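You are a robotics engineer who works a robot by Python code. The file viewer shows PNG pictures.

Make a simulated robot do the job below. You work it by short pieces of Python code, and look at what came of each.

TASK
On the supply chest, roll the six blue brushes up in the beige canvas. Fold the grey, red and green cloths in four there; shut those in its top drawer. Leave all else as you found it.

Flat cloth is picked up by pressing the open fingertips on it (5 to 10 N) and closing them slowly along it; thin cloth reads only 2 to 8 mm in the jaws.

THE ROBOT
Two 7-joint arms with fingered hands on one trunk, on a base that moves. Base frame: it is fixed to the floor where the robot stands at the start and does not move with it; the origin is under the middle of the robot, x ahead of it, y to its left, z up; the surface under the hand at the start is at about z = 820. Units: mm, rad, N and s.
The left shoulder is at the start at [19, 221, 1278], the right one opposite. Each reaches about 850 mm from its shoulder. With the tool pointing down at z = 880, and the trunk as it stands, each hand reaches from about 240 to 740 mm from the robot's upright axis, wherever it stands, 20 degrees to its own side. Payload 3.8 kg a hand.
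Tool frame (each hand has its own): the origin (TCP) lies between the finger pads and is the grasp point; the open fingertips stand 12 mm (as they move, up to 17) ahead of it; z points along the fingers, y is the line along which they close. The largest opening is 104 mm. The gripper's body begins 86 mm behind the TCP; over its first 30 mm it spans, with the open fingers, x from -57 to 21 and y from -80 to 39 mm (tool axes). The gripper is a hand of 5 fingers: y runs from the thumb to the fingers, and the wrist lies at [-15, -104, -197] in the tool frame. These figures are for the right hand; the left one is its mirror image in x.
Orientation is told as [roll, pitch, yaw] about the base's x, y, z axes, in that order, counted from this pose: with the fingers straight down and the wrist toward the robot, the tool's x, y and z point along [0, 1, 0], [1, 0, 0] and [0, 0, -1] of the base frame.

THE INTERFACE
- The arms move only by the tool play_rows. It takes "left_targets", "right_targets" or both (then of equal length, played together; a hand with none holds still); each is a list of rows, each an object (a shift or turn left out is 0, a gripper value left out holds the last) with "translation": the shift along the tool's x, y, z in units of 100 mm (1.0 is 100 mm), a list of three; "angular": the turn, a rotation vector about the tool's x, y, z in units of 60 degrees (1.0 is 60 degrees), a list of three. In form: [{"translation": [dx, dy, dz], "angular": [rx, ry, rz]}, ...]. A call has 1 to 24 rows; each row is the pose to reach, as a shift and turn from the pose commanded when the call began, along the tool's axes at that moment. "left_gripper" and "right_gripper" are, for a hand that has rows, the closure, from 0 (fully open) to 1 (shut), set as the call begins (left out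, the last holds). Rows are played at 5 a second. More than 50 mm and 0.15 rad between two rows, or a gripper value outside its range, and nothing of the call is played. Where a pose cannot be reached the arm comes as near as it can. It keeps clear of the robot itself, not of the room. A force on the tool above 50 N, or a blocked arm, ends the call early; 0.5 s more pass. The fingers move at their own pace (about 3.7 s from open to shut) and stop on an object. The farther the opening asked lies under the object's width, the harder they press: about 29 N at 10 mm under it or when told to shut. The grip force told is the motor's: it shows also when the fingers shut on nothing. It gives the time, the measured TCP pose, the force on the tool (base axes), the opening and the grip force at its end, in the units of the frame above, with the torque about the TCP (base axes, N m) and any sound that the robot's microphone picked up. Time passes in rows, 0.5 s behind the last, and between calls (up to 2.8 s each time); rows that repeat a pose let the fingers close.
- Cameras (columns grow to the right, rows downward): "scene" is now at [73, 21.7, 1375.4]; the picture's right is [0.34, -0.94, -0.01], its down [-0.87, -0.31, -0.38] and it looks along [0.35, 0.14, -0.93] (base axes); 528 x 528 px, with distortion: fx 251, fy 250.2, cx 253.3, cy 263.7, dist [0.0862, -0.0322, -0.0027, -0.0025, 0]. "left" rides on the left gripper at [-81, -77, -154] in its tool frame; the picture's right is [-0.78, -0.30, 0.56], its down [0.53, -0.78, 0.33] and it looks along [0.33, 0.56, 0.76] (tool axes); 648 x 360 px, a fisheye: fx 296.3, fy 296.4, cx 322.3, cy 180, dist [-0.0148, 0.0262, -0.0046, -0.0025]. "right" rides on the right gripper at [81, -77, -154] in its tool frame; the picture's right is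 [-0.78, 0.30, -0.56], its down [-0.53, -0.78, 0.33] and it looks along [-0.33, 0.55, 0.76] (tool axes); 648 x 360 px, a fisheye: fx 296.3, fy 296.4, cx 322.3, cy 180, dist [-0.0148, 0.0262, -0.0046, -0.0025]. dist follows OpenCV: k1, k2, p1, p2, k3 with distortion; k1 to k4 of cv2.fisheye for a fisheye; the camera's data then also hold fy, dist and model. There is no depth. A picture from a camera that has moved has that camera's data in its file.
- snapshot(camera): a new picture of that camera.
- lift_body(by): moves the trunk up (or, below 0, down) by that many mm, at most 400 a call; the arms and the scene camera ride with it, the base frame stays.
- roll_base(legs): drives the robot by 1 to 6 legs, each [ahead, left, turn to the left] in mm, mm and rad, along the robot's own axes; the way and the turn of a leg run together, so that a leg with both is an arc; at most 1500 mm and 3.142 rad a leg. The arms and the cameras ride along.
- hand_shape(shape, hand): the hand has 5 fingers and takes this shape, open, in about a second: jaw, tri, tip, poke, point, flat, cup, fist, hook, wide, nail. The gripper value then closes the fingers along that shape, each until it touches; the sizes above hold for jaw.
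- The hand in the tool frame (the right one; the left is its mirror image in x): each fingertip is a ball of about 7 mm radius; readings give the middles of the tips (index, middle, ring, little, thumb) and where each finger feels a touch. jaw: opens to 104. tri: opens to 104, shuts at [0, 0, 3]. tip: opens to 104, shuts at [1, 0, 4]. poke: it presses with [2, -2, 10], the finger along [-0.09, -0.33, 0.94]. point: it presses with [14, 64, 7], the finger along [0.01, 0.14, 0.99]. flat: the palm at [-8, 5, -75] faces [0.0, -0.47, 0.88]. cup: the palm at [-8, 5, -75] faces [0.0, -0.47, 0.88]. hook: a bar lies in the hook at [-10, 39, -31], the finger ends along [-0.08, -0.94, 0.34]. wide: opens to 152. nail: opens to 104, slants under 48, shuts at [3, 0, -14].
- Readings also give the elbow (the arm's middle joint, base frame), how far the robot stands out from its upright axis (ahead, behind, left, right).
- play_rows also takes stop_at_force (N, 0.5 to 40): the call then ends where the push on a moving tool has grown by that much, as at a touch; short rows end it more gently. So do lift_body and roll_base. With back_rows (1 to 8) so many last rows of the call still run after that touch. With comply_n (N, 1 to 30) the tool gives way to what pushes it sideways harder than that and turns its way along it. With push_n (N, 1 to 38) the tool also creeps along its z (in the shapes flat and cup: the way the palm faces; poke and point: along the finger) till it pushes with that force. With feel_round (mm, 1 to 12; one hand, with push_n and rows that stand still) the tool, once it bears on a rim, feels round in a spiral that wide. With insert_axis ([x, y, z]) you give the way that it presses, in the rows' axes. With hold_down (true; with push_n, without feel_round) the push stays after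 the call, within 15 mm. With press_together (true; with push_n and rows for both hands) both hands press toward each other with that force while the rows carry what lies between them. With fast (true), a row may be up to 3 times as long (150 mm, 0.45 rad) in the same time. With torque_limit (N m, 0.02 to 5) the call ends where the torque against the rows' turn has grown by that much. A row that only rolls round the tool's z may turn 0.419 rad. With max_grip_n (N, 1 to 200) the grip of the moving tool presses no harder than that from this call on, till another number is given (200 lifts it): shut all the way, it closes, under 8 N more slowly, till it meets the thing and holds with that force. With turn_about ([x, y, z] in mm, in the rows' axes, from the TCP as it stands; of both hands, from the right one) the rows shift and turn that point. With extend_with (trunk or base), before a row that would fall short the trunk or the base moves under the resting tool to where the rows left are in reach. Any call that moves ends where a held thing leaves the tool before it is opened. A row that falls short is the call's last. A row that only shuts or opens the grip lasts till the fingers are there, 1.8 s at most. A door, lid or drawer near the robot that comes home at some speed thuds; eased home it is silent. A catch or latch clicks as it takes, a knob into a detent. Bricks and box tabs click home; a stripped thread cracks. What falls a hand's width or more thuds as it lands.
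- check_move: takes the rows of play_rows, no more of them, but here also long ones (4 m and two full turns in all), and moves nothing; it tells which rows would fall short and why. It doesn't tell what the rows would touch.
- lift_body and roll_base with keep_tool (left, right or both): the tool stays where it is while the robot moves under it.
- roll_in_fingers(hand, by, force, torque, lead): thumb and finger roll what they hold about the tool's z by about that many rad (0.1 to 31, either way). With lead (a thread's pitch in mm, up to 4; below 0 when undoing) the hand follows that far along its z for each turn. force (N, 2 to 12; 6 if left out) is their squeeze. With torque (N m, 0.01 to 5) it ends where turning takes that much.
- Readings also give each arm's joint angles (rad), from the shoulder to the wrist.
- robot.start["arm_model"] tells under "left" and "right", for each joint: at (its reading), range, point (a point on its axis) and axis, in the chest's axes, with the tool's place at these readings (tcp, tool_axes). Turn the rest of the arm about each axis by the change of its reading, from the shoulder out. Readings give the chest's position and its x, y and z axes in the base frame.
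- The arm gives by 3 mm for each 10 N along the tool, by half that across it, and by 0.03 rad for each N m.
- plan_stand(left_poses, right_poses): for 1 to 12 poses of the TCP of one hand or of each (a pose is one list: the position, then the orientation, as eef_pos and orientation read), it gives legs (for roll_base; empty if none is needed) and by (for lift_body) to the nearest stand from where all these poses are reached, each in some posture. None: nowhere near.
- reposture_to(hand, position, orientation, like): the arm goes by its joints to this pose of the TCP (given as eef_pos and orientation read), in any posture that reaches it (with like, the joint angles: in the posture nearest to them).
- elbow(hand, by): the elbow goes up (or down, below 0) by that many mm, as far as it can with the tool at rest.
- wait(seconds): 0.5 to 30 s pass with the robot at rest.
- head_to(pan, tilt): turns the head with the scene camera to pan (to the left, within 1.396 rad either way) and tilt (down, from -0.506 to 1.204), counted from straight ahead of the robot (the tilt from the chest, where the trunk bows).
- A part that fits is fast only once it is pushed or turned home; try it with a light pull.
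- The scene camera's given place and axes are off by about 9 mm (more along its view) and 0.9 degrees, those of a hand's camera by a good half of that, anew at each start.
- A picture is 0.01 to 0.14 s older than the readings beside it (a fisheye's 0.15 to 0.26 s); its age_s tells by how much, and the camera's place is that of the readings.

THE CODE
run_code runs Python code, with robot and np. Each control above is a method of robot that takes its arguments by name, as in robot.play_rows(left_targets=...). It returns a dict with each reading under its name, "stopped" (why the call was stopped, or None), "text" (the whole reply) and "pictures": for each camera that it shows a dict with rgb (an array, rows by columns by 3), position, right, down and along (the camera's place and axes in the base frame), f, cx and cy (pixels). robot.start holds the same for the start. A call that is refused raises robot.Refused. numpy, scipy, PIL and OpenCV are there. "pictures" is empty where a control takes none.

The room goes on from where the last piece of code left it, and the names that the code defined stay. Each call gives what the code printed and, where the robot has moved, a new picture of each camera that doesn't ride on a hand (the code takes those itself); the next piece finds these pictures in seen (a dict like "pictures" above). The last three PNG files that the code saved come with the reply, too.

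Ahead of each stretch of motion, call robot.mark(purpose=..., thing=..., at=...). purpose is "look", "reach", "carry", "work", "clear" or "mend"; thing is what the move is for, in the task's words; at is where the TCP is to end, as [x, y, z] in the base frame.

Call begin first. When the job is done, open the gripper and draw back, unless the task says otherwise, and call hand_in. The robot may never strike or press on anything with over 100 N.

Request:
begin()

```text
The code runs in /workdir/runs/start0.
clock: 0.0
left_eef_pos: [207.4, 219.5, 832.9]
left_orientation: [0.004, -0.007, 0.002]
left_force: [0.0, 0.0, 0.0]
left_torque: [0.0, 0.0, 0.0]
left_width: 103.7
left_finger_force: 0.0
left_shape: jaw
left_fingertips: [[-6.2, 57.6, 2.8], [10.9, 58.9, 4.1], [28.0, 60.1, 0.0], [42.9, 57.1, -18.7], [-0.9, -59.0, 2.0]]
left_joint angles: [-0.935, 0.939, -0.204, 2.47, -0.316, -0.897, 1.133]
left_elbow: [-109.8, 452.8, 1154.1]
right_eef_pos: [585.5, -95.6, 914.7]
right_orientation: [0.0, 0.009, 0.002]
right_force: [0.0, 0.0, 0.0]
right_torque: [0.0, 0.0, 0.0]
right_width: 103.7
right_finger_force: 0.1
right_shape: jaw
right_fingertips: [[6.6, 57.9, 2.9], [-10.7, 59.1, 4.1], [-28.3, 58.7, 0.6], [-43.3, 56.3, -18.6], [0.3, -58.5, 1.8]]
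right_joint angles: [0.552, 0.093, -0.424, 1.447, 0.038, -1.302, 0.421]
right_elbow: [188.0, -235.9, 1038.1]
trunk travel left (down, up): [-350.0, 106.0]
robot x, y, heading: [-2.3, 2.3, 0.002]
stands out: [660.0, 320.0, 530.0, 310.0]
chest position: [-20.7, 0.0, 1279.2]
chest axes: [[0.9995, 0.0, -0.0315], [0.0, 1.0, -0.0001], [0.0315, 0.0001, 0.9995]]
head pan, tilt: [0.342, 1.155]
at 0 s; pictures: scene
```

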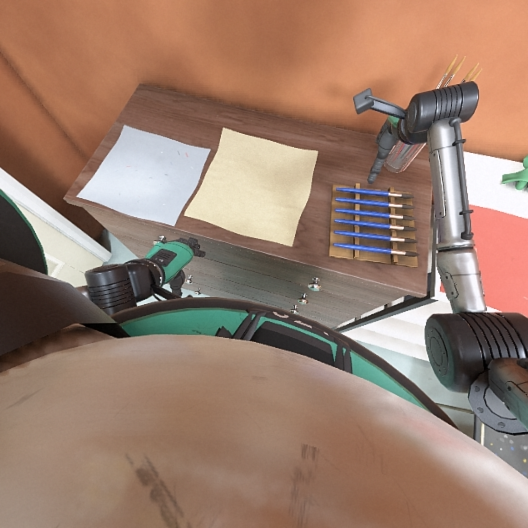

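```python
import cv2, json
from PIL import Image
print(robot.start.keys())
for k,v in robot.start.items():
    if k not in ('pictures','text'): print(k, v)
p=robot.start['pictures']['scene']
print({k:v for k,v in p.items() if k!='rgb'})
def save(p,name,s=2,crop=None):
    im=p['rgb'] if isinstance(p,dict) else p
    if crop is not None:
        x0,y0,x1,y1=crop; im=im[y0:y1,x0:x1]
    im=cv2.resize(np.ascontiguousarray(im),None,fx=s,fy=s,interpolation=cv2.INTER_CUBIC)
    Image.fromarray(im).save(name)
save(p,'a.png',3,(30,30,528,380))
l=robot.snapshot(camera='left'); r=robot.snapshot(camera='right')
print(l.keys()); print(l['text'])
save(l['pictures']['left'],'l.png',2); save(r['pictures']['right'],'r.png',2)
```

```text
dict_keys(['stopped', 'text', 'clock', 'left_eef_pos', 'left_orientation', 'left_force', 'left_torque', 'left_width', 'left_finger_force', 'left_shape', 'left_fingertips', 'left_joint angles', 'left_elbow', 'right_eef_pos', 'right_orientation', 'right_force', 'right_torque', 'right_width', 'right_finger_force', 'right_shape', 'right_fingertips', 'right_joint angles', 'right_elbow', 'trunk travel left (down, up)', 'robot x, y, heading', 'stands out', 'chest position', 'chest axes', 'head pan, tilt', 'pictures', 'arm_model'])
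stopped None
clock 0.0
left_eef_pos [207.4, 219.5, 832.9]
left_orientation [0.004, -0.007, 0.002]
left_force [0.0, 0.0, 0.0]
left_torque [0.0, 0.0, 0.0]
left_width 103.7
left_finger_force 0.0
left_shape jaw
left_fingertips [[-6.2, 57.6, 2.8], [10.9, 58.9, 4.1], [28.0, 60.1, 0.0], [42.9, 57.1, -18.7], [-0.9, -59.0, 2.0]]
left_joint angles [-0.935, 0.939, -0.204, 2.47, -0.316, -0.897, 1.133]
left_elbow [-109.8, 452.8, 1154.1]
right_eef_pos [585.5, -95.6, 914.7]
right_orientation [0.0, 0.009, 0.002]
right_force [0.0, 0.0, 0.0]
right_torque [0.0, 0.0, 0.0]
right_width 103.7
right_finger_force 0.1
right_shape jaw
right_fingertips [[6.6, 57.9, 2.9], [-10.7, 59.1, 4.1], [-28.3, 58.7, 0.6], [-43.3, 56.3, -18.6], [0.3, -58.5, 1.8]]
right_joint angles [0.552, 0.093, -0.424, 1.447, 0.038, -1.302, 0.421]
right_elbow [188.0, -235.9, 1038.1]
trunk travel left (down, up) [-350.0, 106.0]
robot x, y, heading [-2.3, 2.3, 0.002]
stands out [660.0, 320.0, 530.0, 310.0]
chest position [-20.7, 0.0, 1279.2]
chest axes [[0.9995, 0.0, -0.0315], [0.0, 1.0, -0.0001], [0.0315, 0.0001, 0.9995]]
head pan, tilt [0.342, 1.155]
arm_model {'left': {'at': [-0.93462, 0.93864, -0.20438, 2.47034, -0.31608, -0.89745, 1.13307], 'range': [[-1.15192, 2.96706], [-0.40143, 2.56563], [-2.56563, 2.56563], [0.03491, 2.51327], [-2.86234, 2.86234], [-2.00713, 2.00713], [-3.00197, 3.00197]], 'point': [[39.9, 152.0, 0.3], [39.9, 221.0, 0.3], [-1.8, 291.7, -30.5], [-85.6, 453.1, -128.4], [-15.5, 391.0, -184.3], [130.0, 233.5, -245.7], [164.7, 233.7, -288.3]], 'axis': [[0.0, -1.0, -0.0001], [0.5941, 0.0001, -0.8044], [0.4753, -0.8068, 0.351], [-0.756, -0.5786, -0.3062], [-0.6521, 0.7063, 0.2755], [-0.7008, -0.4231, -0.5743], [-0.6326, -0.0033, 0.7745]], 'slides': [False, False, False, False, False, False, False], 'tcp': [242.1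, 219.3, -438.8], 'tool_axes': [[-0.0014, 1.0, 0.0031], [0.9992, 0.0013, 0.0391], [0.0391, 0.0032, -0.9992]]}, 'right': {'at': [0.55135, 0.09303, -0.42342, 1.44705, 0.0384, -1.30254, 0.42028], 'range': [[-1.15192, 2.96706], [-0.40143, 2.56563], [-2.56563, 2.56563], [0.03491, 2.51327], [-2.86234, 2.86234], [-2.00713, 2.00713], [-3.00197, 3.00197]], 'point': [[39.9, -152.2, 0.2], [39.9, -221.2, 0.2], [85.6, -229.3, -74.1], [215.8, -236.2, -234.2], [317.9, -199.0, -225.4], [508.5, -111.0, -150.2], [542.6, -111.0, -193.4]], 'axis': [[0.0, -1.0, -0.0001], [-0.8517, 0.0, -0.5239], [0.5217, -0.0928, -0.8481], [0.3056, -0.9078, 0.2874], [0.8548, 0.3945, 0.3371], [0.3215, -0.9126, 0.2527], [0.6193, 0.0007, -0.7852]], 'slides': [False, False, False, False, False, False, False], 'tcp': [617.3, -95.9, -345.1], 'tool_axes': [[-0.0012, 1.0, -0.0001], [0.9998, 0.0012, 0.022], [0.022, 0.0, -0.9998]]}}
{'position': array([  73. ,   21.7, 1375.4]), 'right': array([ 0.3355, -0.942 , -0.0105]), 'down': array([-0.8739, -0.307 , -0.3769]), 'along': array([ 0.3518,  0.1356, -0.9262]), 'f': 251.0, 'cx': 253.3, 'cy': 263.7, 'fy': 250.2, 'dist': array([ 0.0862, -0.0322, -0.0027, -0.0025,  0.    ]), 'model': 'radial', 'age_s': 0.026}
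dict_keys(['stopped', 'text', 'taken', 'pictures'])
taken
at 0 s; pictures: a.png, l.png, r.png
```

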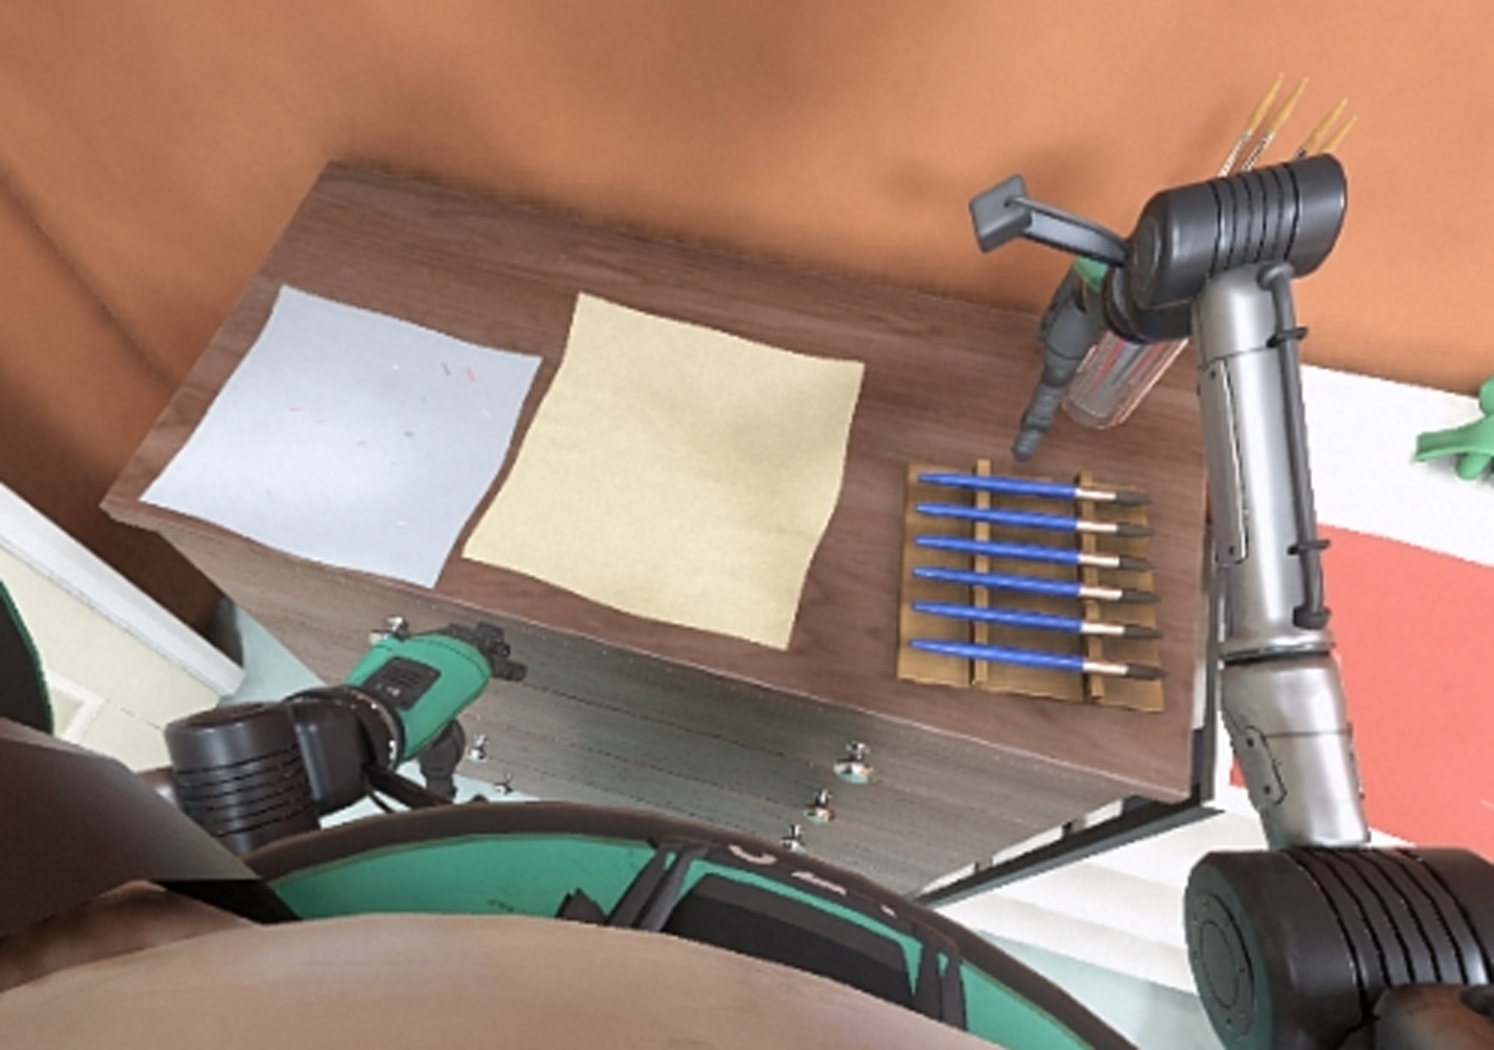

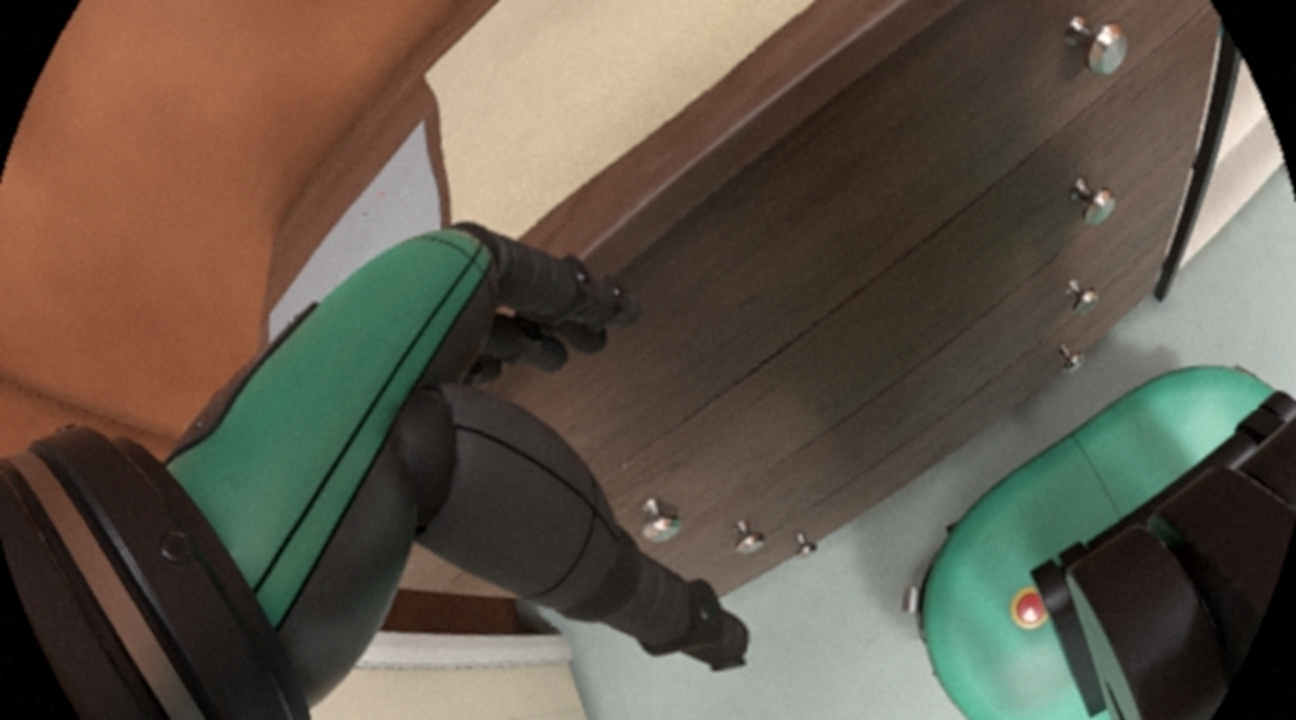

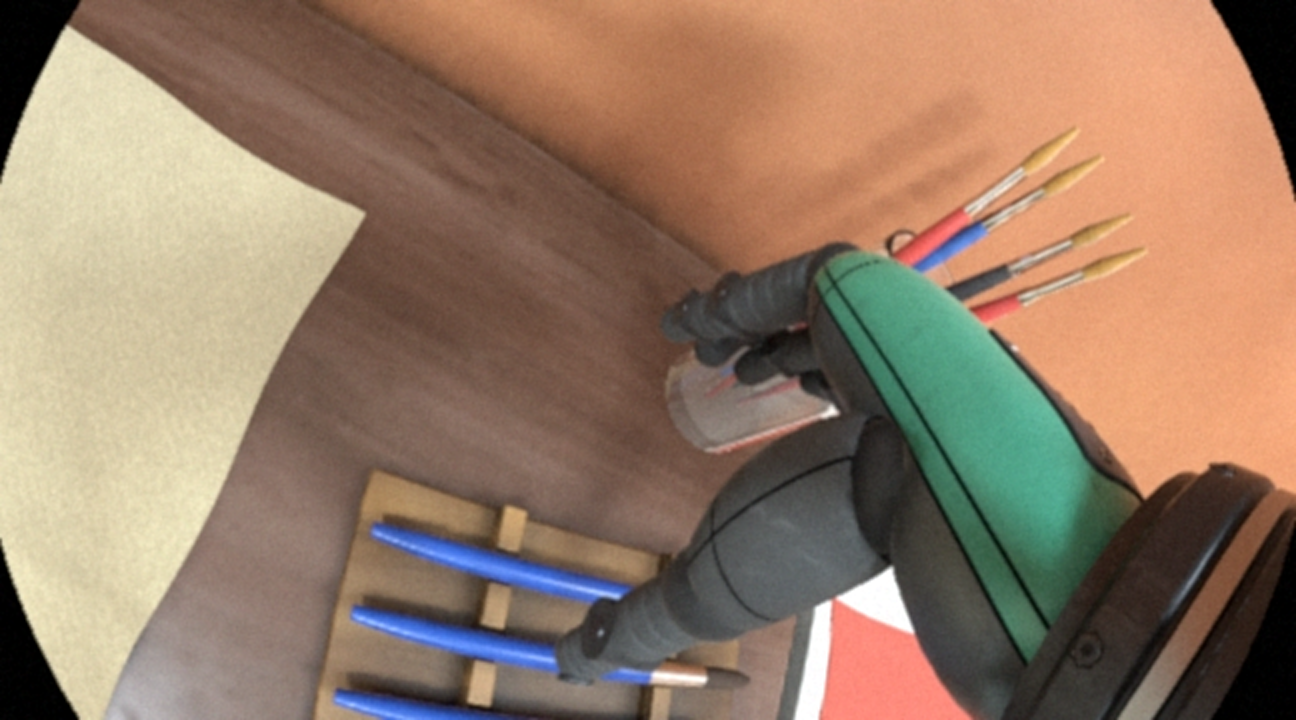

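```python
S0=robot.start['pictures']['scene']; L0=l['pictures']['left']; R0=r['pictures']['right']
robot.mark(purpose='look',thing='red and green cloths',at=[585,-96,915])
o=robot.head_to(pan=-0.75,tilt=0.85)
print(o['text'])
S1=robot.snapshot(camera='scene')['pictures']['scene']
save(S1,'a.png',2.5)
```

```text
clock: 1.7
left_eef_pos: [207.4, 219.4, 832.9]
left_orientation: [0.004, -0.007, 0.002]
left_force: [0.0, 0.1, 0.0]
left_torque: [-0.01, 0.0, 0.0]
left_width: 103.7
left_finger_force: 0.1
left_shape: jaw
left_fingertips: [[-6.2, 57.6, 2.8], [10.9, 58.9, 4.1], [28.0, 60.1, 0.0], [42.9, 57.1, -18.7], [-0.9, -59.0, 2.0]]
left_joint angles: [-0.935, 0.939, -0.204, 2.47, -0.316, -0.897, 1.133]
left_elbow: [-109.8, 452.8, 1154.1]
right_eef_pos: [585.5, -95.6, 914.7]
right_orientation: [0.0, 0.009, 0.002]
right_force: [0.0, 0.0, 0.0]
right_torque: [0.0, 0.01, -0.01]
right_width: 103.7
right_finger_force: 0.0
right_shape: jaw
right_fingertips: [[6.6, 57.9, 2.9], [-10.7, 59.1, 4.1], [-28.3, 58.7, 0.6], [-43.3, 56.3, -18.6], [0.3, -58.5, 1.8]]
right_joint angles: [0.552, 0.093, -0.424, 1.447, 0.038, -1.302, 0.421]
right_elbow: [188.0, -235.9, 1038.1]
trunk travel left (down, up): [-350.0, 106.0]
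robot x, y, heading: [-2.3, 2.3, 0.002]
stands out: [660.0, 320.0, 530.0, 310.0]
chest position: [-20.7, 0.0, 1279.2]
chest axes: [[0.9995, 0.0, -0.0315], [0.0, 1.0, -0.0001], [0.0315, 0.0001, 0.9995]]
head pan, tilt: [-0.749, 0.85]
at 2 s; pictures: scene, a.png
```

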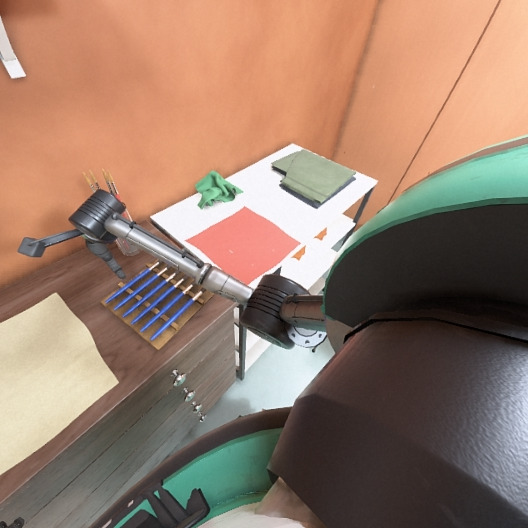

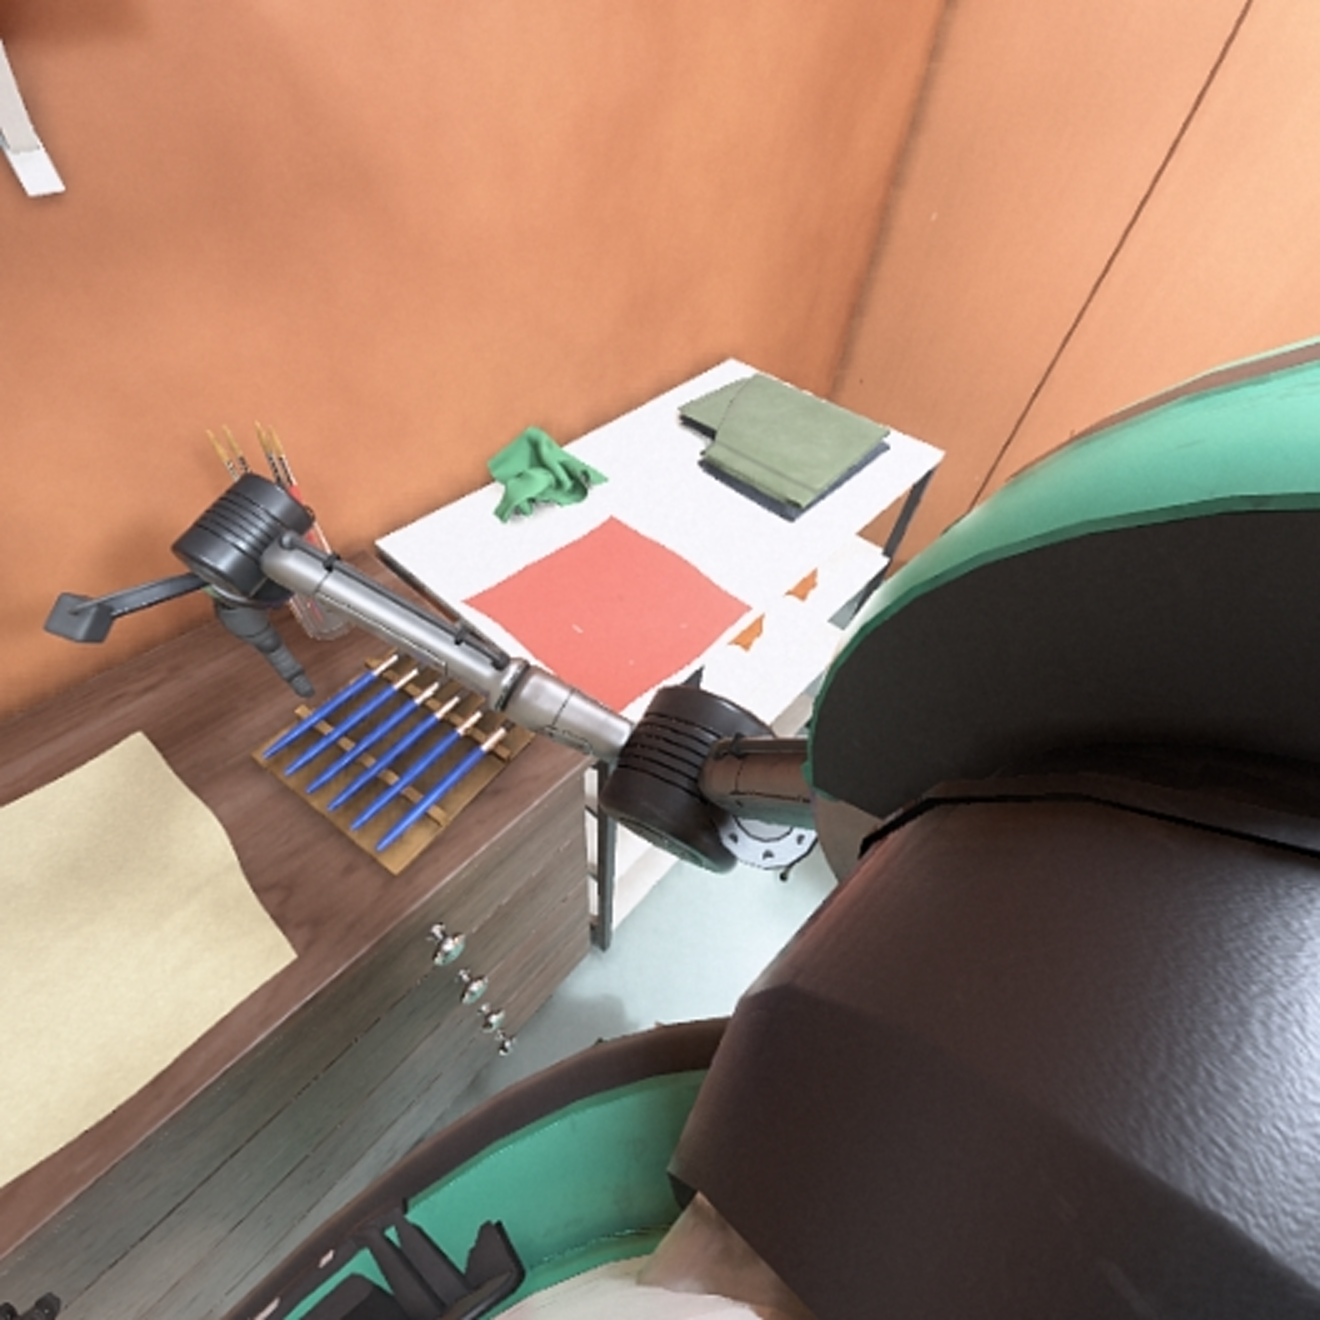

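```python
from scipy.spatial.transform import Rotation as Rot
def camR(p): 
    R=np.array([p['right'],p['down'],p['along']],float)
    u,s,vt=np.linalg.svd(R); return u@vt
def K(p): return np.array([[p['f'],0,p['cx']],[0,p.get('fy',p['f']),p['cy']],[0,0,1.]])
def proj(p,X):
    X=np.atleast_2d(np.array(X,float)); c=(X-p['position'])@camR(p).T
    d=np.array(p['dist'],float)
    if p['model']=='radial':
        z=np.where(c[:,2]>1,c[:,2],np.nan); x=c[:,0]/z;y=c[:,1]/z; r2=x*x+y*y
        r2=np.where(r2<2.6,r2,np.nan)
        k=1+d[0]*r2+d[1]*r2**2+d[4]*r2**3
        xd=x*k+2*d[2]*x*y+d[3]*(r2+2*x*x); yd=y*k+d[2]*(r2+2*y*y)+2*d[3]*x*y
    else:
        r=np.hypot(c[:,0],c[:,1])+1e-9; th=np.arctan2(r,c[:,2]); th=np.where(th<1.35,th,np.nan)
        td=th*(1+d[0]*th**2+d[1]*th**4+d[2]*th**6+d[3]*th**8)
        xd=c[:,0]/r*td; yd=c[:,1]/r*td
    return np.stack([p['f']*xd+p['cx'],p.get('fy',p['f'])*yd+p['cy']],1)
def ray(p,uv):
    uv=np.array(uv,float).reshape(-1,1,2); d=np.array(p['dist'],float)
    if p['model']=='radial':
        n=cv2.undistortPointsIter(uv,K(p),d,None,None,(3,50,1e-8)).reshape(-1,2)
    else: n=cv2.fisheye.undistortPoints(uv,K(p),d[:4]).reshape(-1,2)
    v=np.c_[n,np.ones(len(n))]@camR(p); return v/np.linalg.norm(v,axis=1,keepdims=True)
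def onz(p,uv,z):
    v=ray(p,uv); t=(z-p['position'][2])/v[:,2]; return p['position']+v*t[:,None]
def tri(obs):
    A=np.zeros((3,3));b=np.zeros(3)
    for p,uv in obs:
        v=ray(p,uv)[0]; M=np.eye(3)-np.outer(v,v); A+=M; b+=M@p['position']
    X=np.linalg.solve(A,b)
    return X,[float(np.linalg.norm(np.cross(ray(p,uv)[0],X-p['position']))) for p,uv in obs]
def top(p,z,xr,yr,s=1.0,name=None,grid=50,pts=()):
    xs=np.arange(xr[1],xr[0],-1/s); ys=np.arange(yr[1],yr[0],-1/s)
    X,Y=np.meshgrid(xs,ys,indexing='ij')
    uv=proj(p,np.c_[X.ravel(),Y.ravel(),np.full(X.size,z)]); uv=np.nan_to_num(uv,nan=-10).astype(np.float32)
    im=cv2.remap(np.ascontiguousarray(p['rgb']),uv[:,0].reshape(X.shape),uv[:,1].reshape(X.shape),cv2.INTER_CUBIC)
    if name:
        g=im.copy()
        if grid:
            ov=g.copy()
            for x in np.arange(np.ceil(xr[0]/grid)*grid,xr[1],grid):
                r_=int(round((xr[1]-x)*s)); cv2.line(ov,(0,r_),(g.shape[1],r_),(0,255,255),1)
            for y in np.arange(np.ceil(yr[0]/grid)*grid,yr[1],grid):
                c_=int(round((yr[1]-y)*s)); cv2.line(ov,(c_,0),(c_,g.shape[0]),(0,255,255),1)
            g=cv2.addWeighted(ov,0.3,g,0.7,0)
            for x in np.arange(np.ceil(xr[0]/grid)*grid,xr[1],grid):
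                cv2.putText(g,str(int(x)),(2,int((xr[1]-x)*s)-2),0,0.45,(255,255,0),1)
            for y in np.arange(np.ceil(yr[0]/grid)*grid,yr[1],grid):
                cv2.putText(g,str(int(y)),(int((yr[1]-y)*s)+2,12),0,0.45,(255,255,0),1)
        for q in pts: cv2.drawMarker(g,(int(round((yr[1]-q[1])*s)),int(round((xr[1]-q[0])*s))),(255,0,255),0,10,1)
        Image.fromarray(g).save(name)
    return im
top(S0,820,(150,800),(-350,750),1.4,'a.png')
save(S1,'b.png',5,(140,130,400,340))
# triangulate canvas corners
print(tri([(S0,(30+863/3,30+364/3)),(R0,(366/2,212/2))]))
print(tri([(S0,(30+580/3,30+293/3)),(L0,(425/2,75/2))]))
print(tri([(S0,(30+909/3,30+464/3)),(R0,(373/2,471/2))]))
print('knob',tri([(S0,(30+853/3,30+770/3)),(L0,(1107/2,50/2))]))
print('knob2',tri([(S0,(30+820/3,30+812/3)),(L0,(1098/2,207/2))]))
print('knobL2',tri([(S0,(30+475/3,30+752/3)),(L0,(662/2,527/2))]))
```

```text
(array([668.74793418,  44.038794  , 819.23781345]), [2.2097705173267466, 2.2097705173268416])
(array([652.1633811 , 318.10034002, 833.00224161]), [7.225998623026232, 7.225998623026186])
(array([561.03146371, -23.86198329, 830.87239881]), [2.656605079975429, 2.6566050799754373])
knob (array([299.77631347, -56.82699294, 753.38498116]), [1.254574815948755, 1.2545748159487935])
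knob2 (array([297.3449068 , -53.78415579, 611.29246265]), [0.6447841396453442, 0.6447841396452905])
knobL2 (array([197.68083496, 235.20399146, 805.74547792]), [0.9724846331023077, 0.9724846331023322])
at 2 s; pictures: a.png, b.png
```

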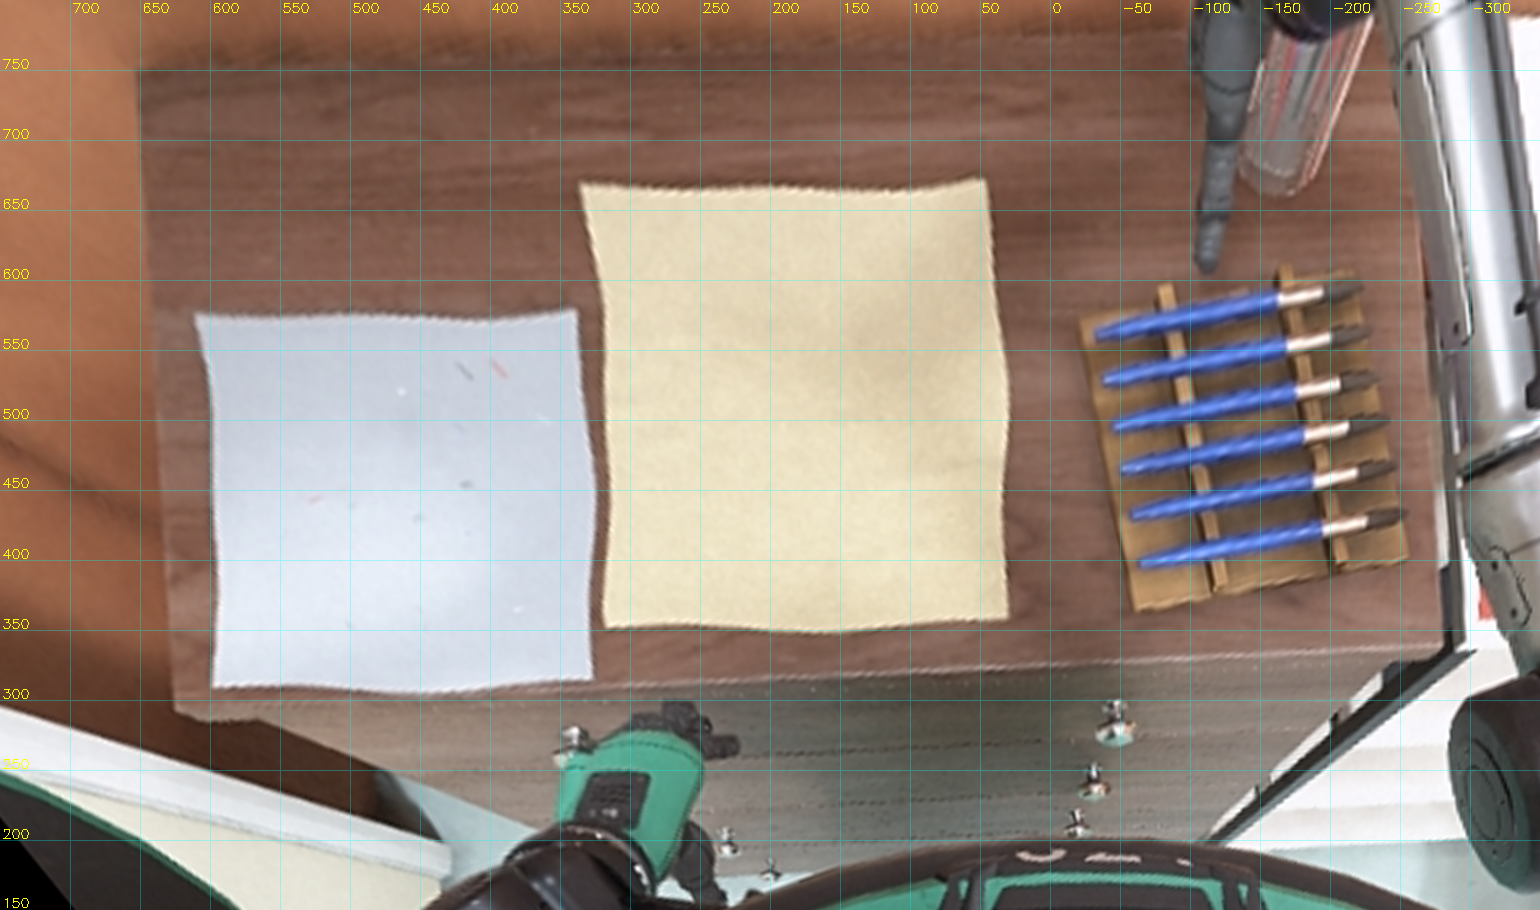

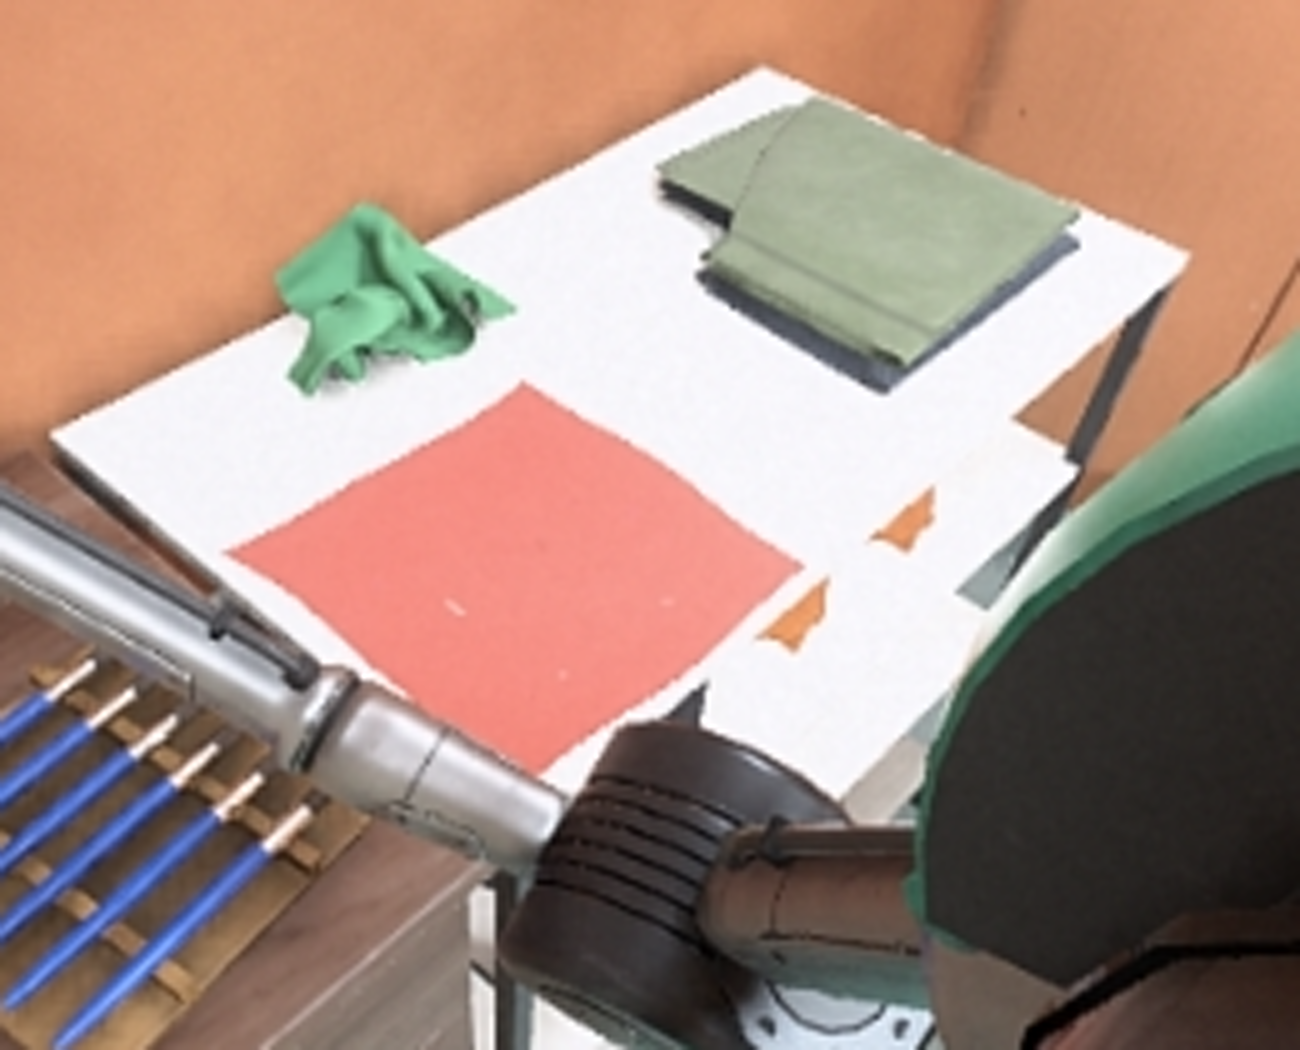

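```python
RZ=np.array([[0,1,0],[1,0,0],[0,0,-1.]]).T
def R_of(rpy): return Rot.from_euler('xyz',rpy).as_matrix()@RZ
def rpy_of(R): return Rot.from_matrix(R@RZ.T).as_euler('xyz')
st=dict(o)
def pose(h,s=None):
    s=s or st; return np.array(s[h+'_eef_pos'],float),R_of(s[h+'_orientation'])
def tips(h,s=None):
    s=s or st; P,R=pose(h,s); return P+np.array(s[h+'_fingertips'])@R.T
def overlay(p,X,name,s=4,crop=None,rad=7):
    im=p['rgb']; x0,y0,x1,y1=crop or (0,0,im.shape[1],im.shape[0])
    g=cv2.resize(np.ascontiguousarray(im[y0:y1,x0:x1]),None,fx=s,fy=s,interpolation=cv2.INTER_CUBIC)
    for x,uv in zip(X,proj(p,X)):
        if np.isnan(uv[0]): continue
        c=(int((uv[0]+.5-x0)*s),int((uv[1]+.5-y0)*s)); r_=p['f']*rad/np.linalg.norm(x-p['position'])*s
        cv2.circle(g,c,int(r_),(255,255,0),1); cv2.circle(g,c,1,(255,0,0),-1)
    Image.fromarray(g).save(name)
overlay(R0,tips('right'),'a.png',5,(230,110,470,360))
overlay(L0,tips('left'),'b.png',5,(200,110,440,360))
overlay(S0,np.r_[tips('right'),tips('left')],'c.png',5,(150,110,440,310))
print(proj(R0,tips('right')),proj(L0,tips('left')),proj(S0,tips('right')),proj(S0,tips('left')))
```

```text
[[335.84647097 162.4002558 ]
 [352.43445752 174.31436659]
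 [371.62501956 185.31468865]
 [401.78520365 190.08139268]
 [289.8441553  320.17032474]] [[307.94102978 164.99452208]
 [291.59137091 176.69917868]
 [271.92227427 185.51661295]
 [242.45762939 191.03571909]
 [356.08390126 322.67634366]] [[379.53257568 141.81643225]
 [386.86478181 143.50190029]
 [395.32013383 144.03203642]
 [406.55933552 139.11796398]
 [373.35182626 179.82322081]] [[206.78132281 254.74335104]
 [200.45948042 252.31830486]
 [193.65830376 248.99924634]
 [185.2719282  244.72794374]
 [183.23941623 299.40541095]]
at 2 s; pictures: a.png, b.png, c.png
```

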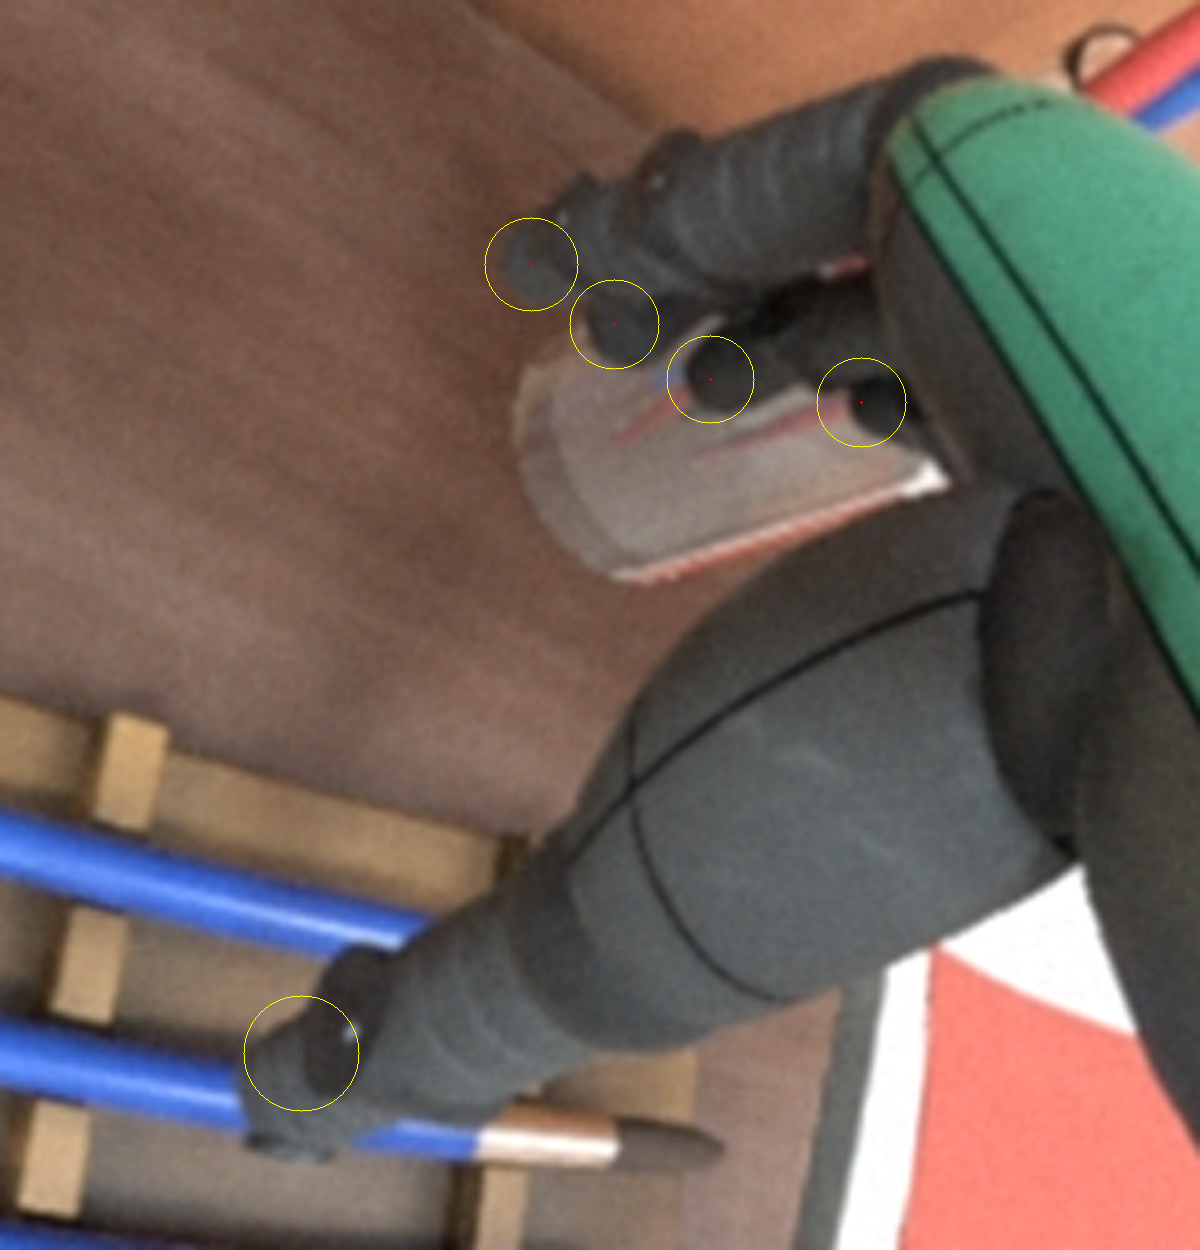

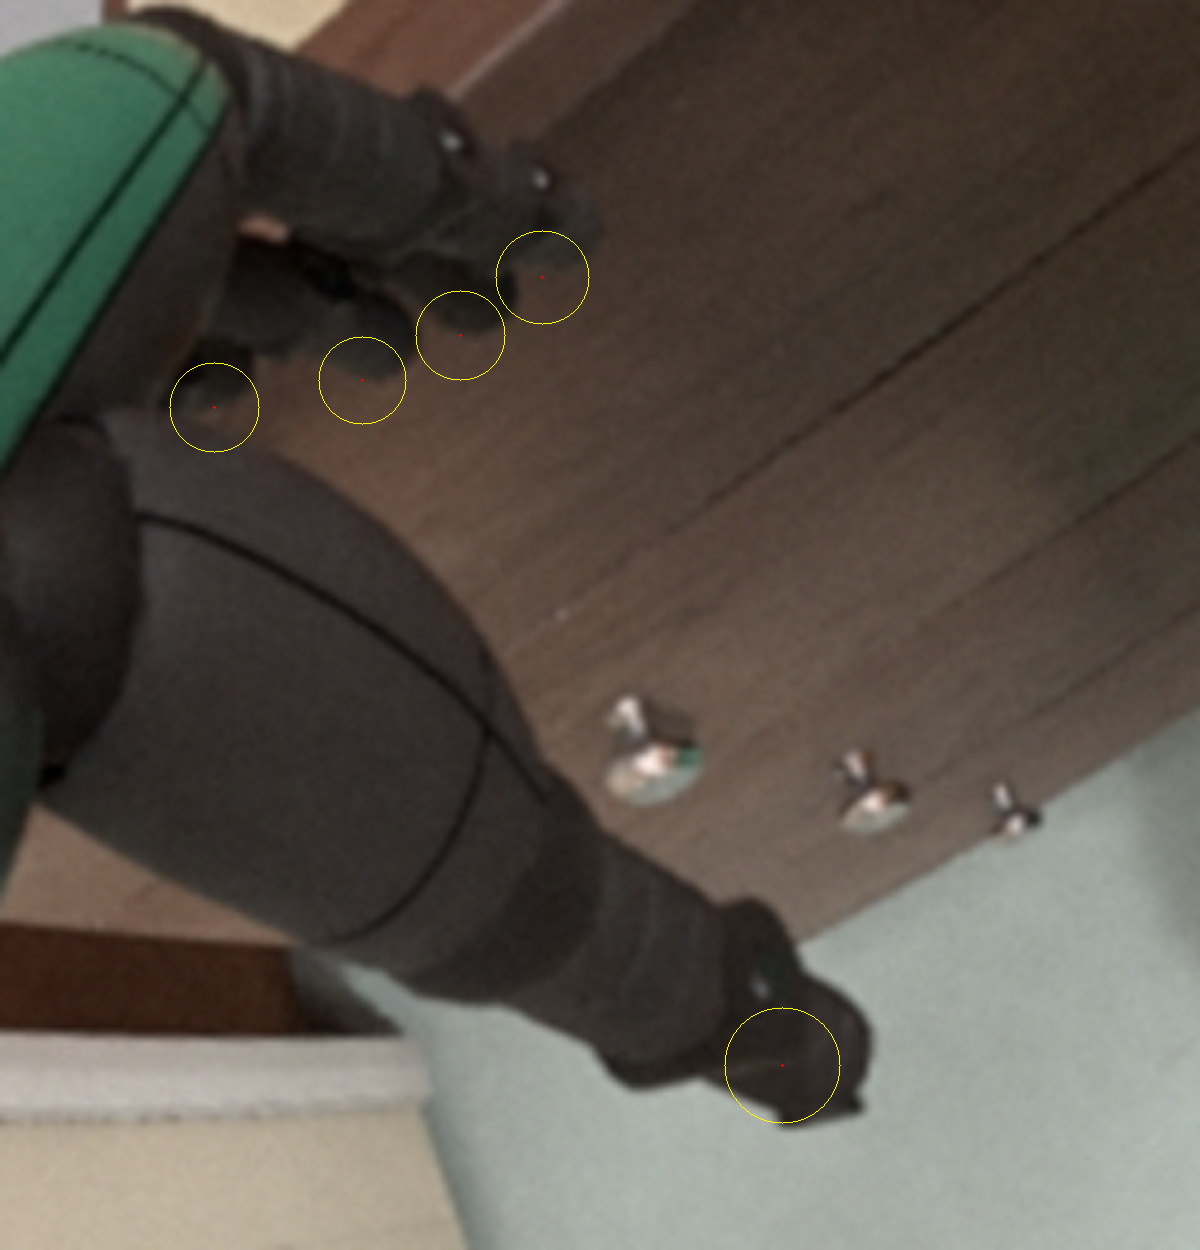

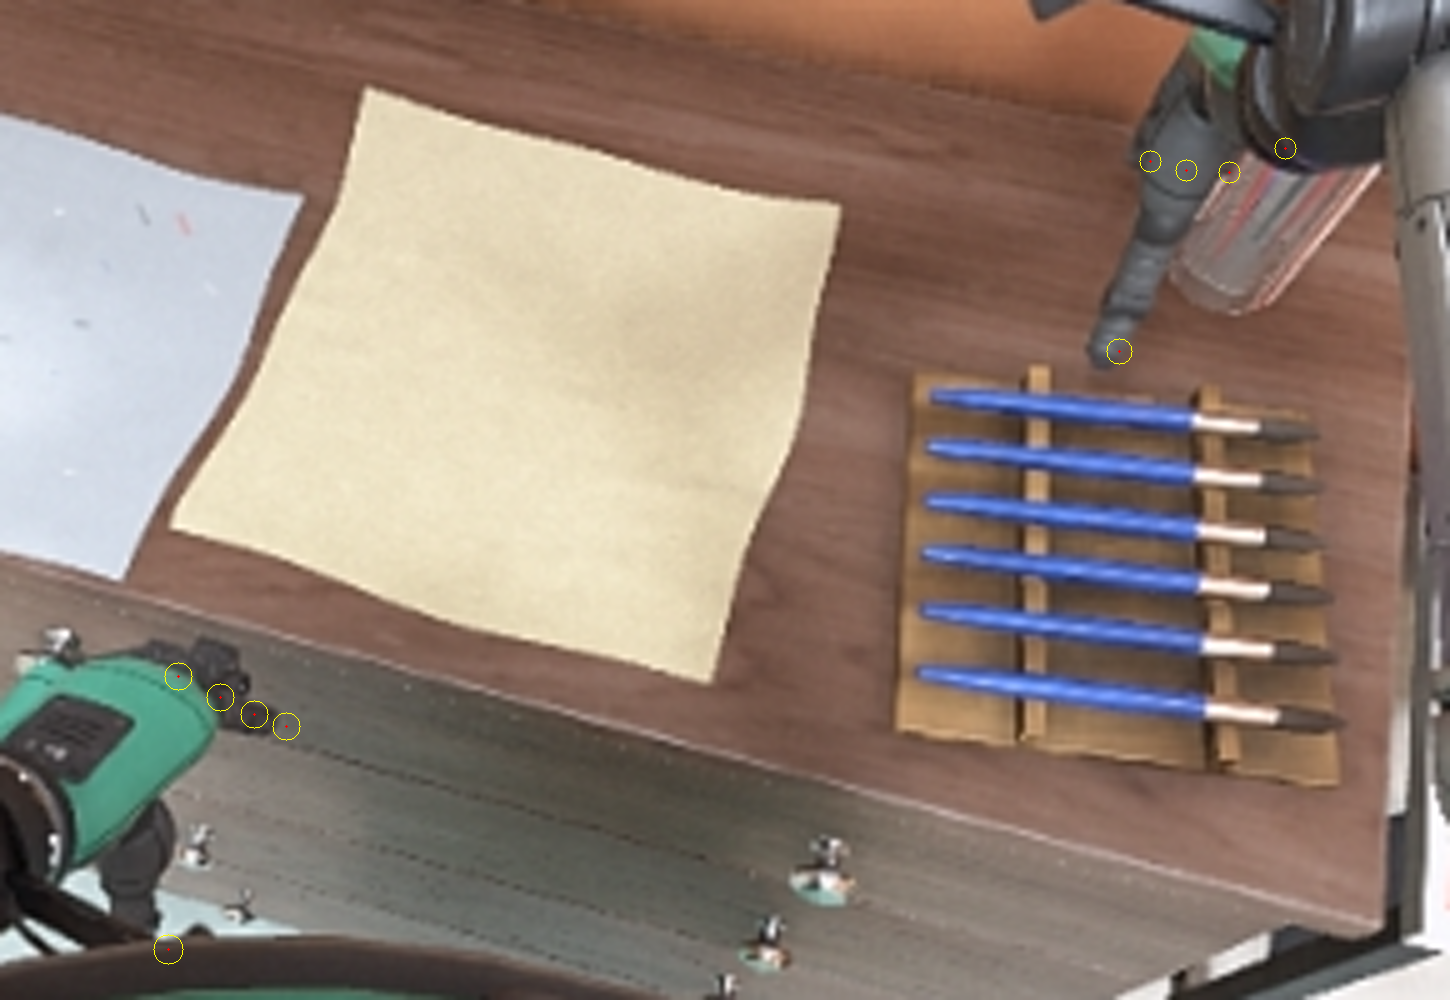

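```python
def zoom(p,crop,name,s=6,step=10,gam=1.0):
    x0,y0,x1,y1=crop; im=p['rgb'][y0:y1,x0:x1]
    if gam!=1: im=(255*(im/255.)**gam).astype(np.uint8)
    g=cv2.resize(np.ascontiguousarray(im),None,fx=s,fy=s,interpolation=cv2.INTER_CUBIC)
    for x in range(int(np.ceil(x0/step)*step),x1,step):
        c=int((x+.5-x0)*s); cv2.line(g,(c,0),(c,8),(0,255,255),1); cv2.putText(g,str(x),(c-12,20),0,0.4,(255,255,0),1)
    for y in range(int(np.ceil(y0/step)*step),y1,step):
        c=int((y+.5-y0)*s); cv2.line(g,(0,c),(8,c),(0,255,255),1); cv2.putText(g,str(y),(10,c+4),0,0.4,(255,255,0),1)
    Image.fromarray(g).save(name)
def Z(crop,s): return lambda u,v:(crop[0]+(u+.5)/s-.5,crop[1]+(v+.5)/s-.5)
zoom(S0,(300,130,440,290),'a.png',8)
zoom(R0,(140,170,440,360),'b.png',5)
zoom(S1,(40,220,260,400),'c.png',6)
```

```text
at 2 s; pictures: a.png, b.png, c.png
```

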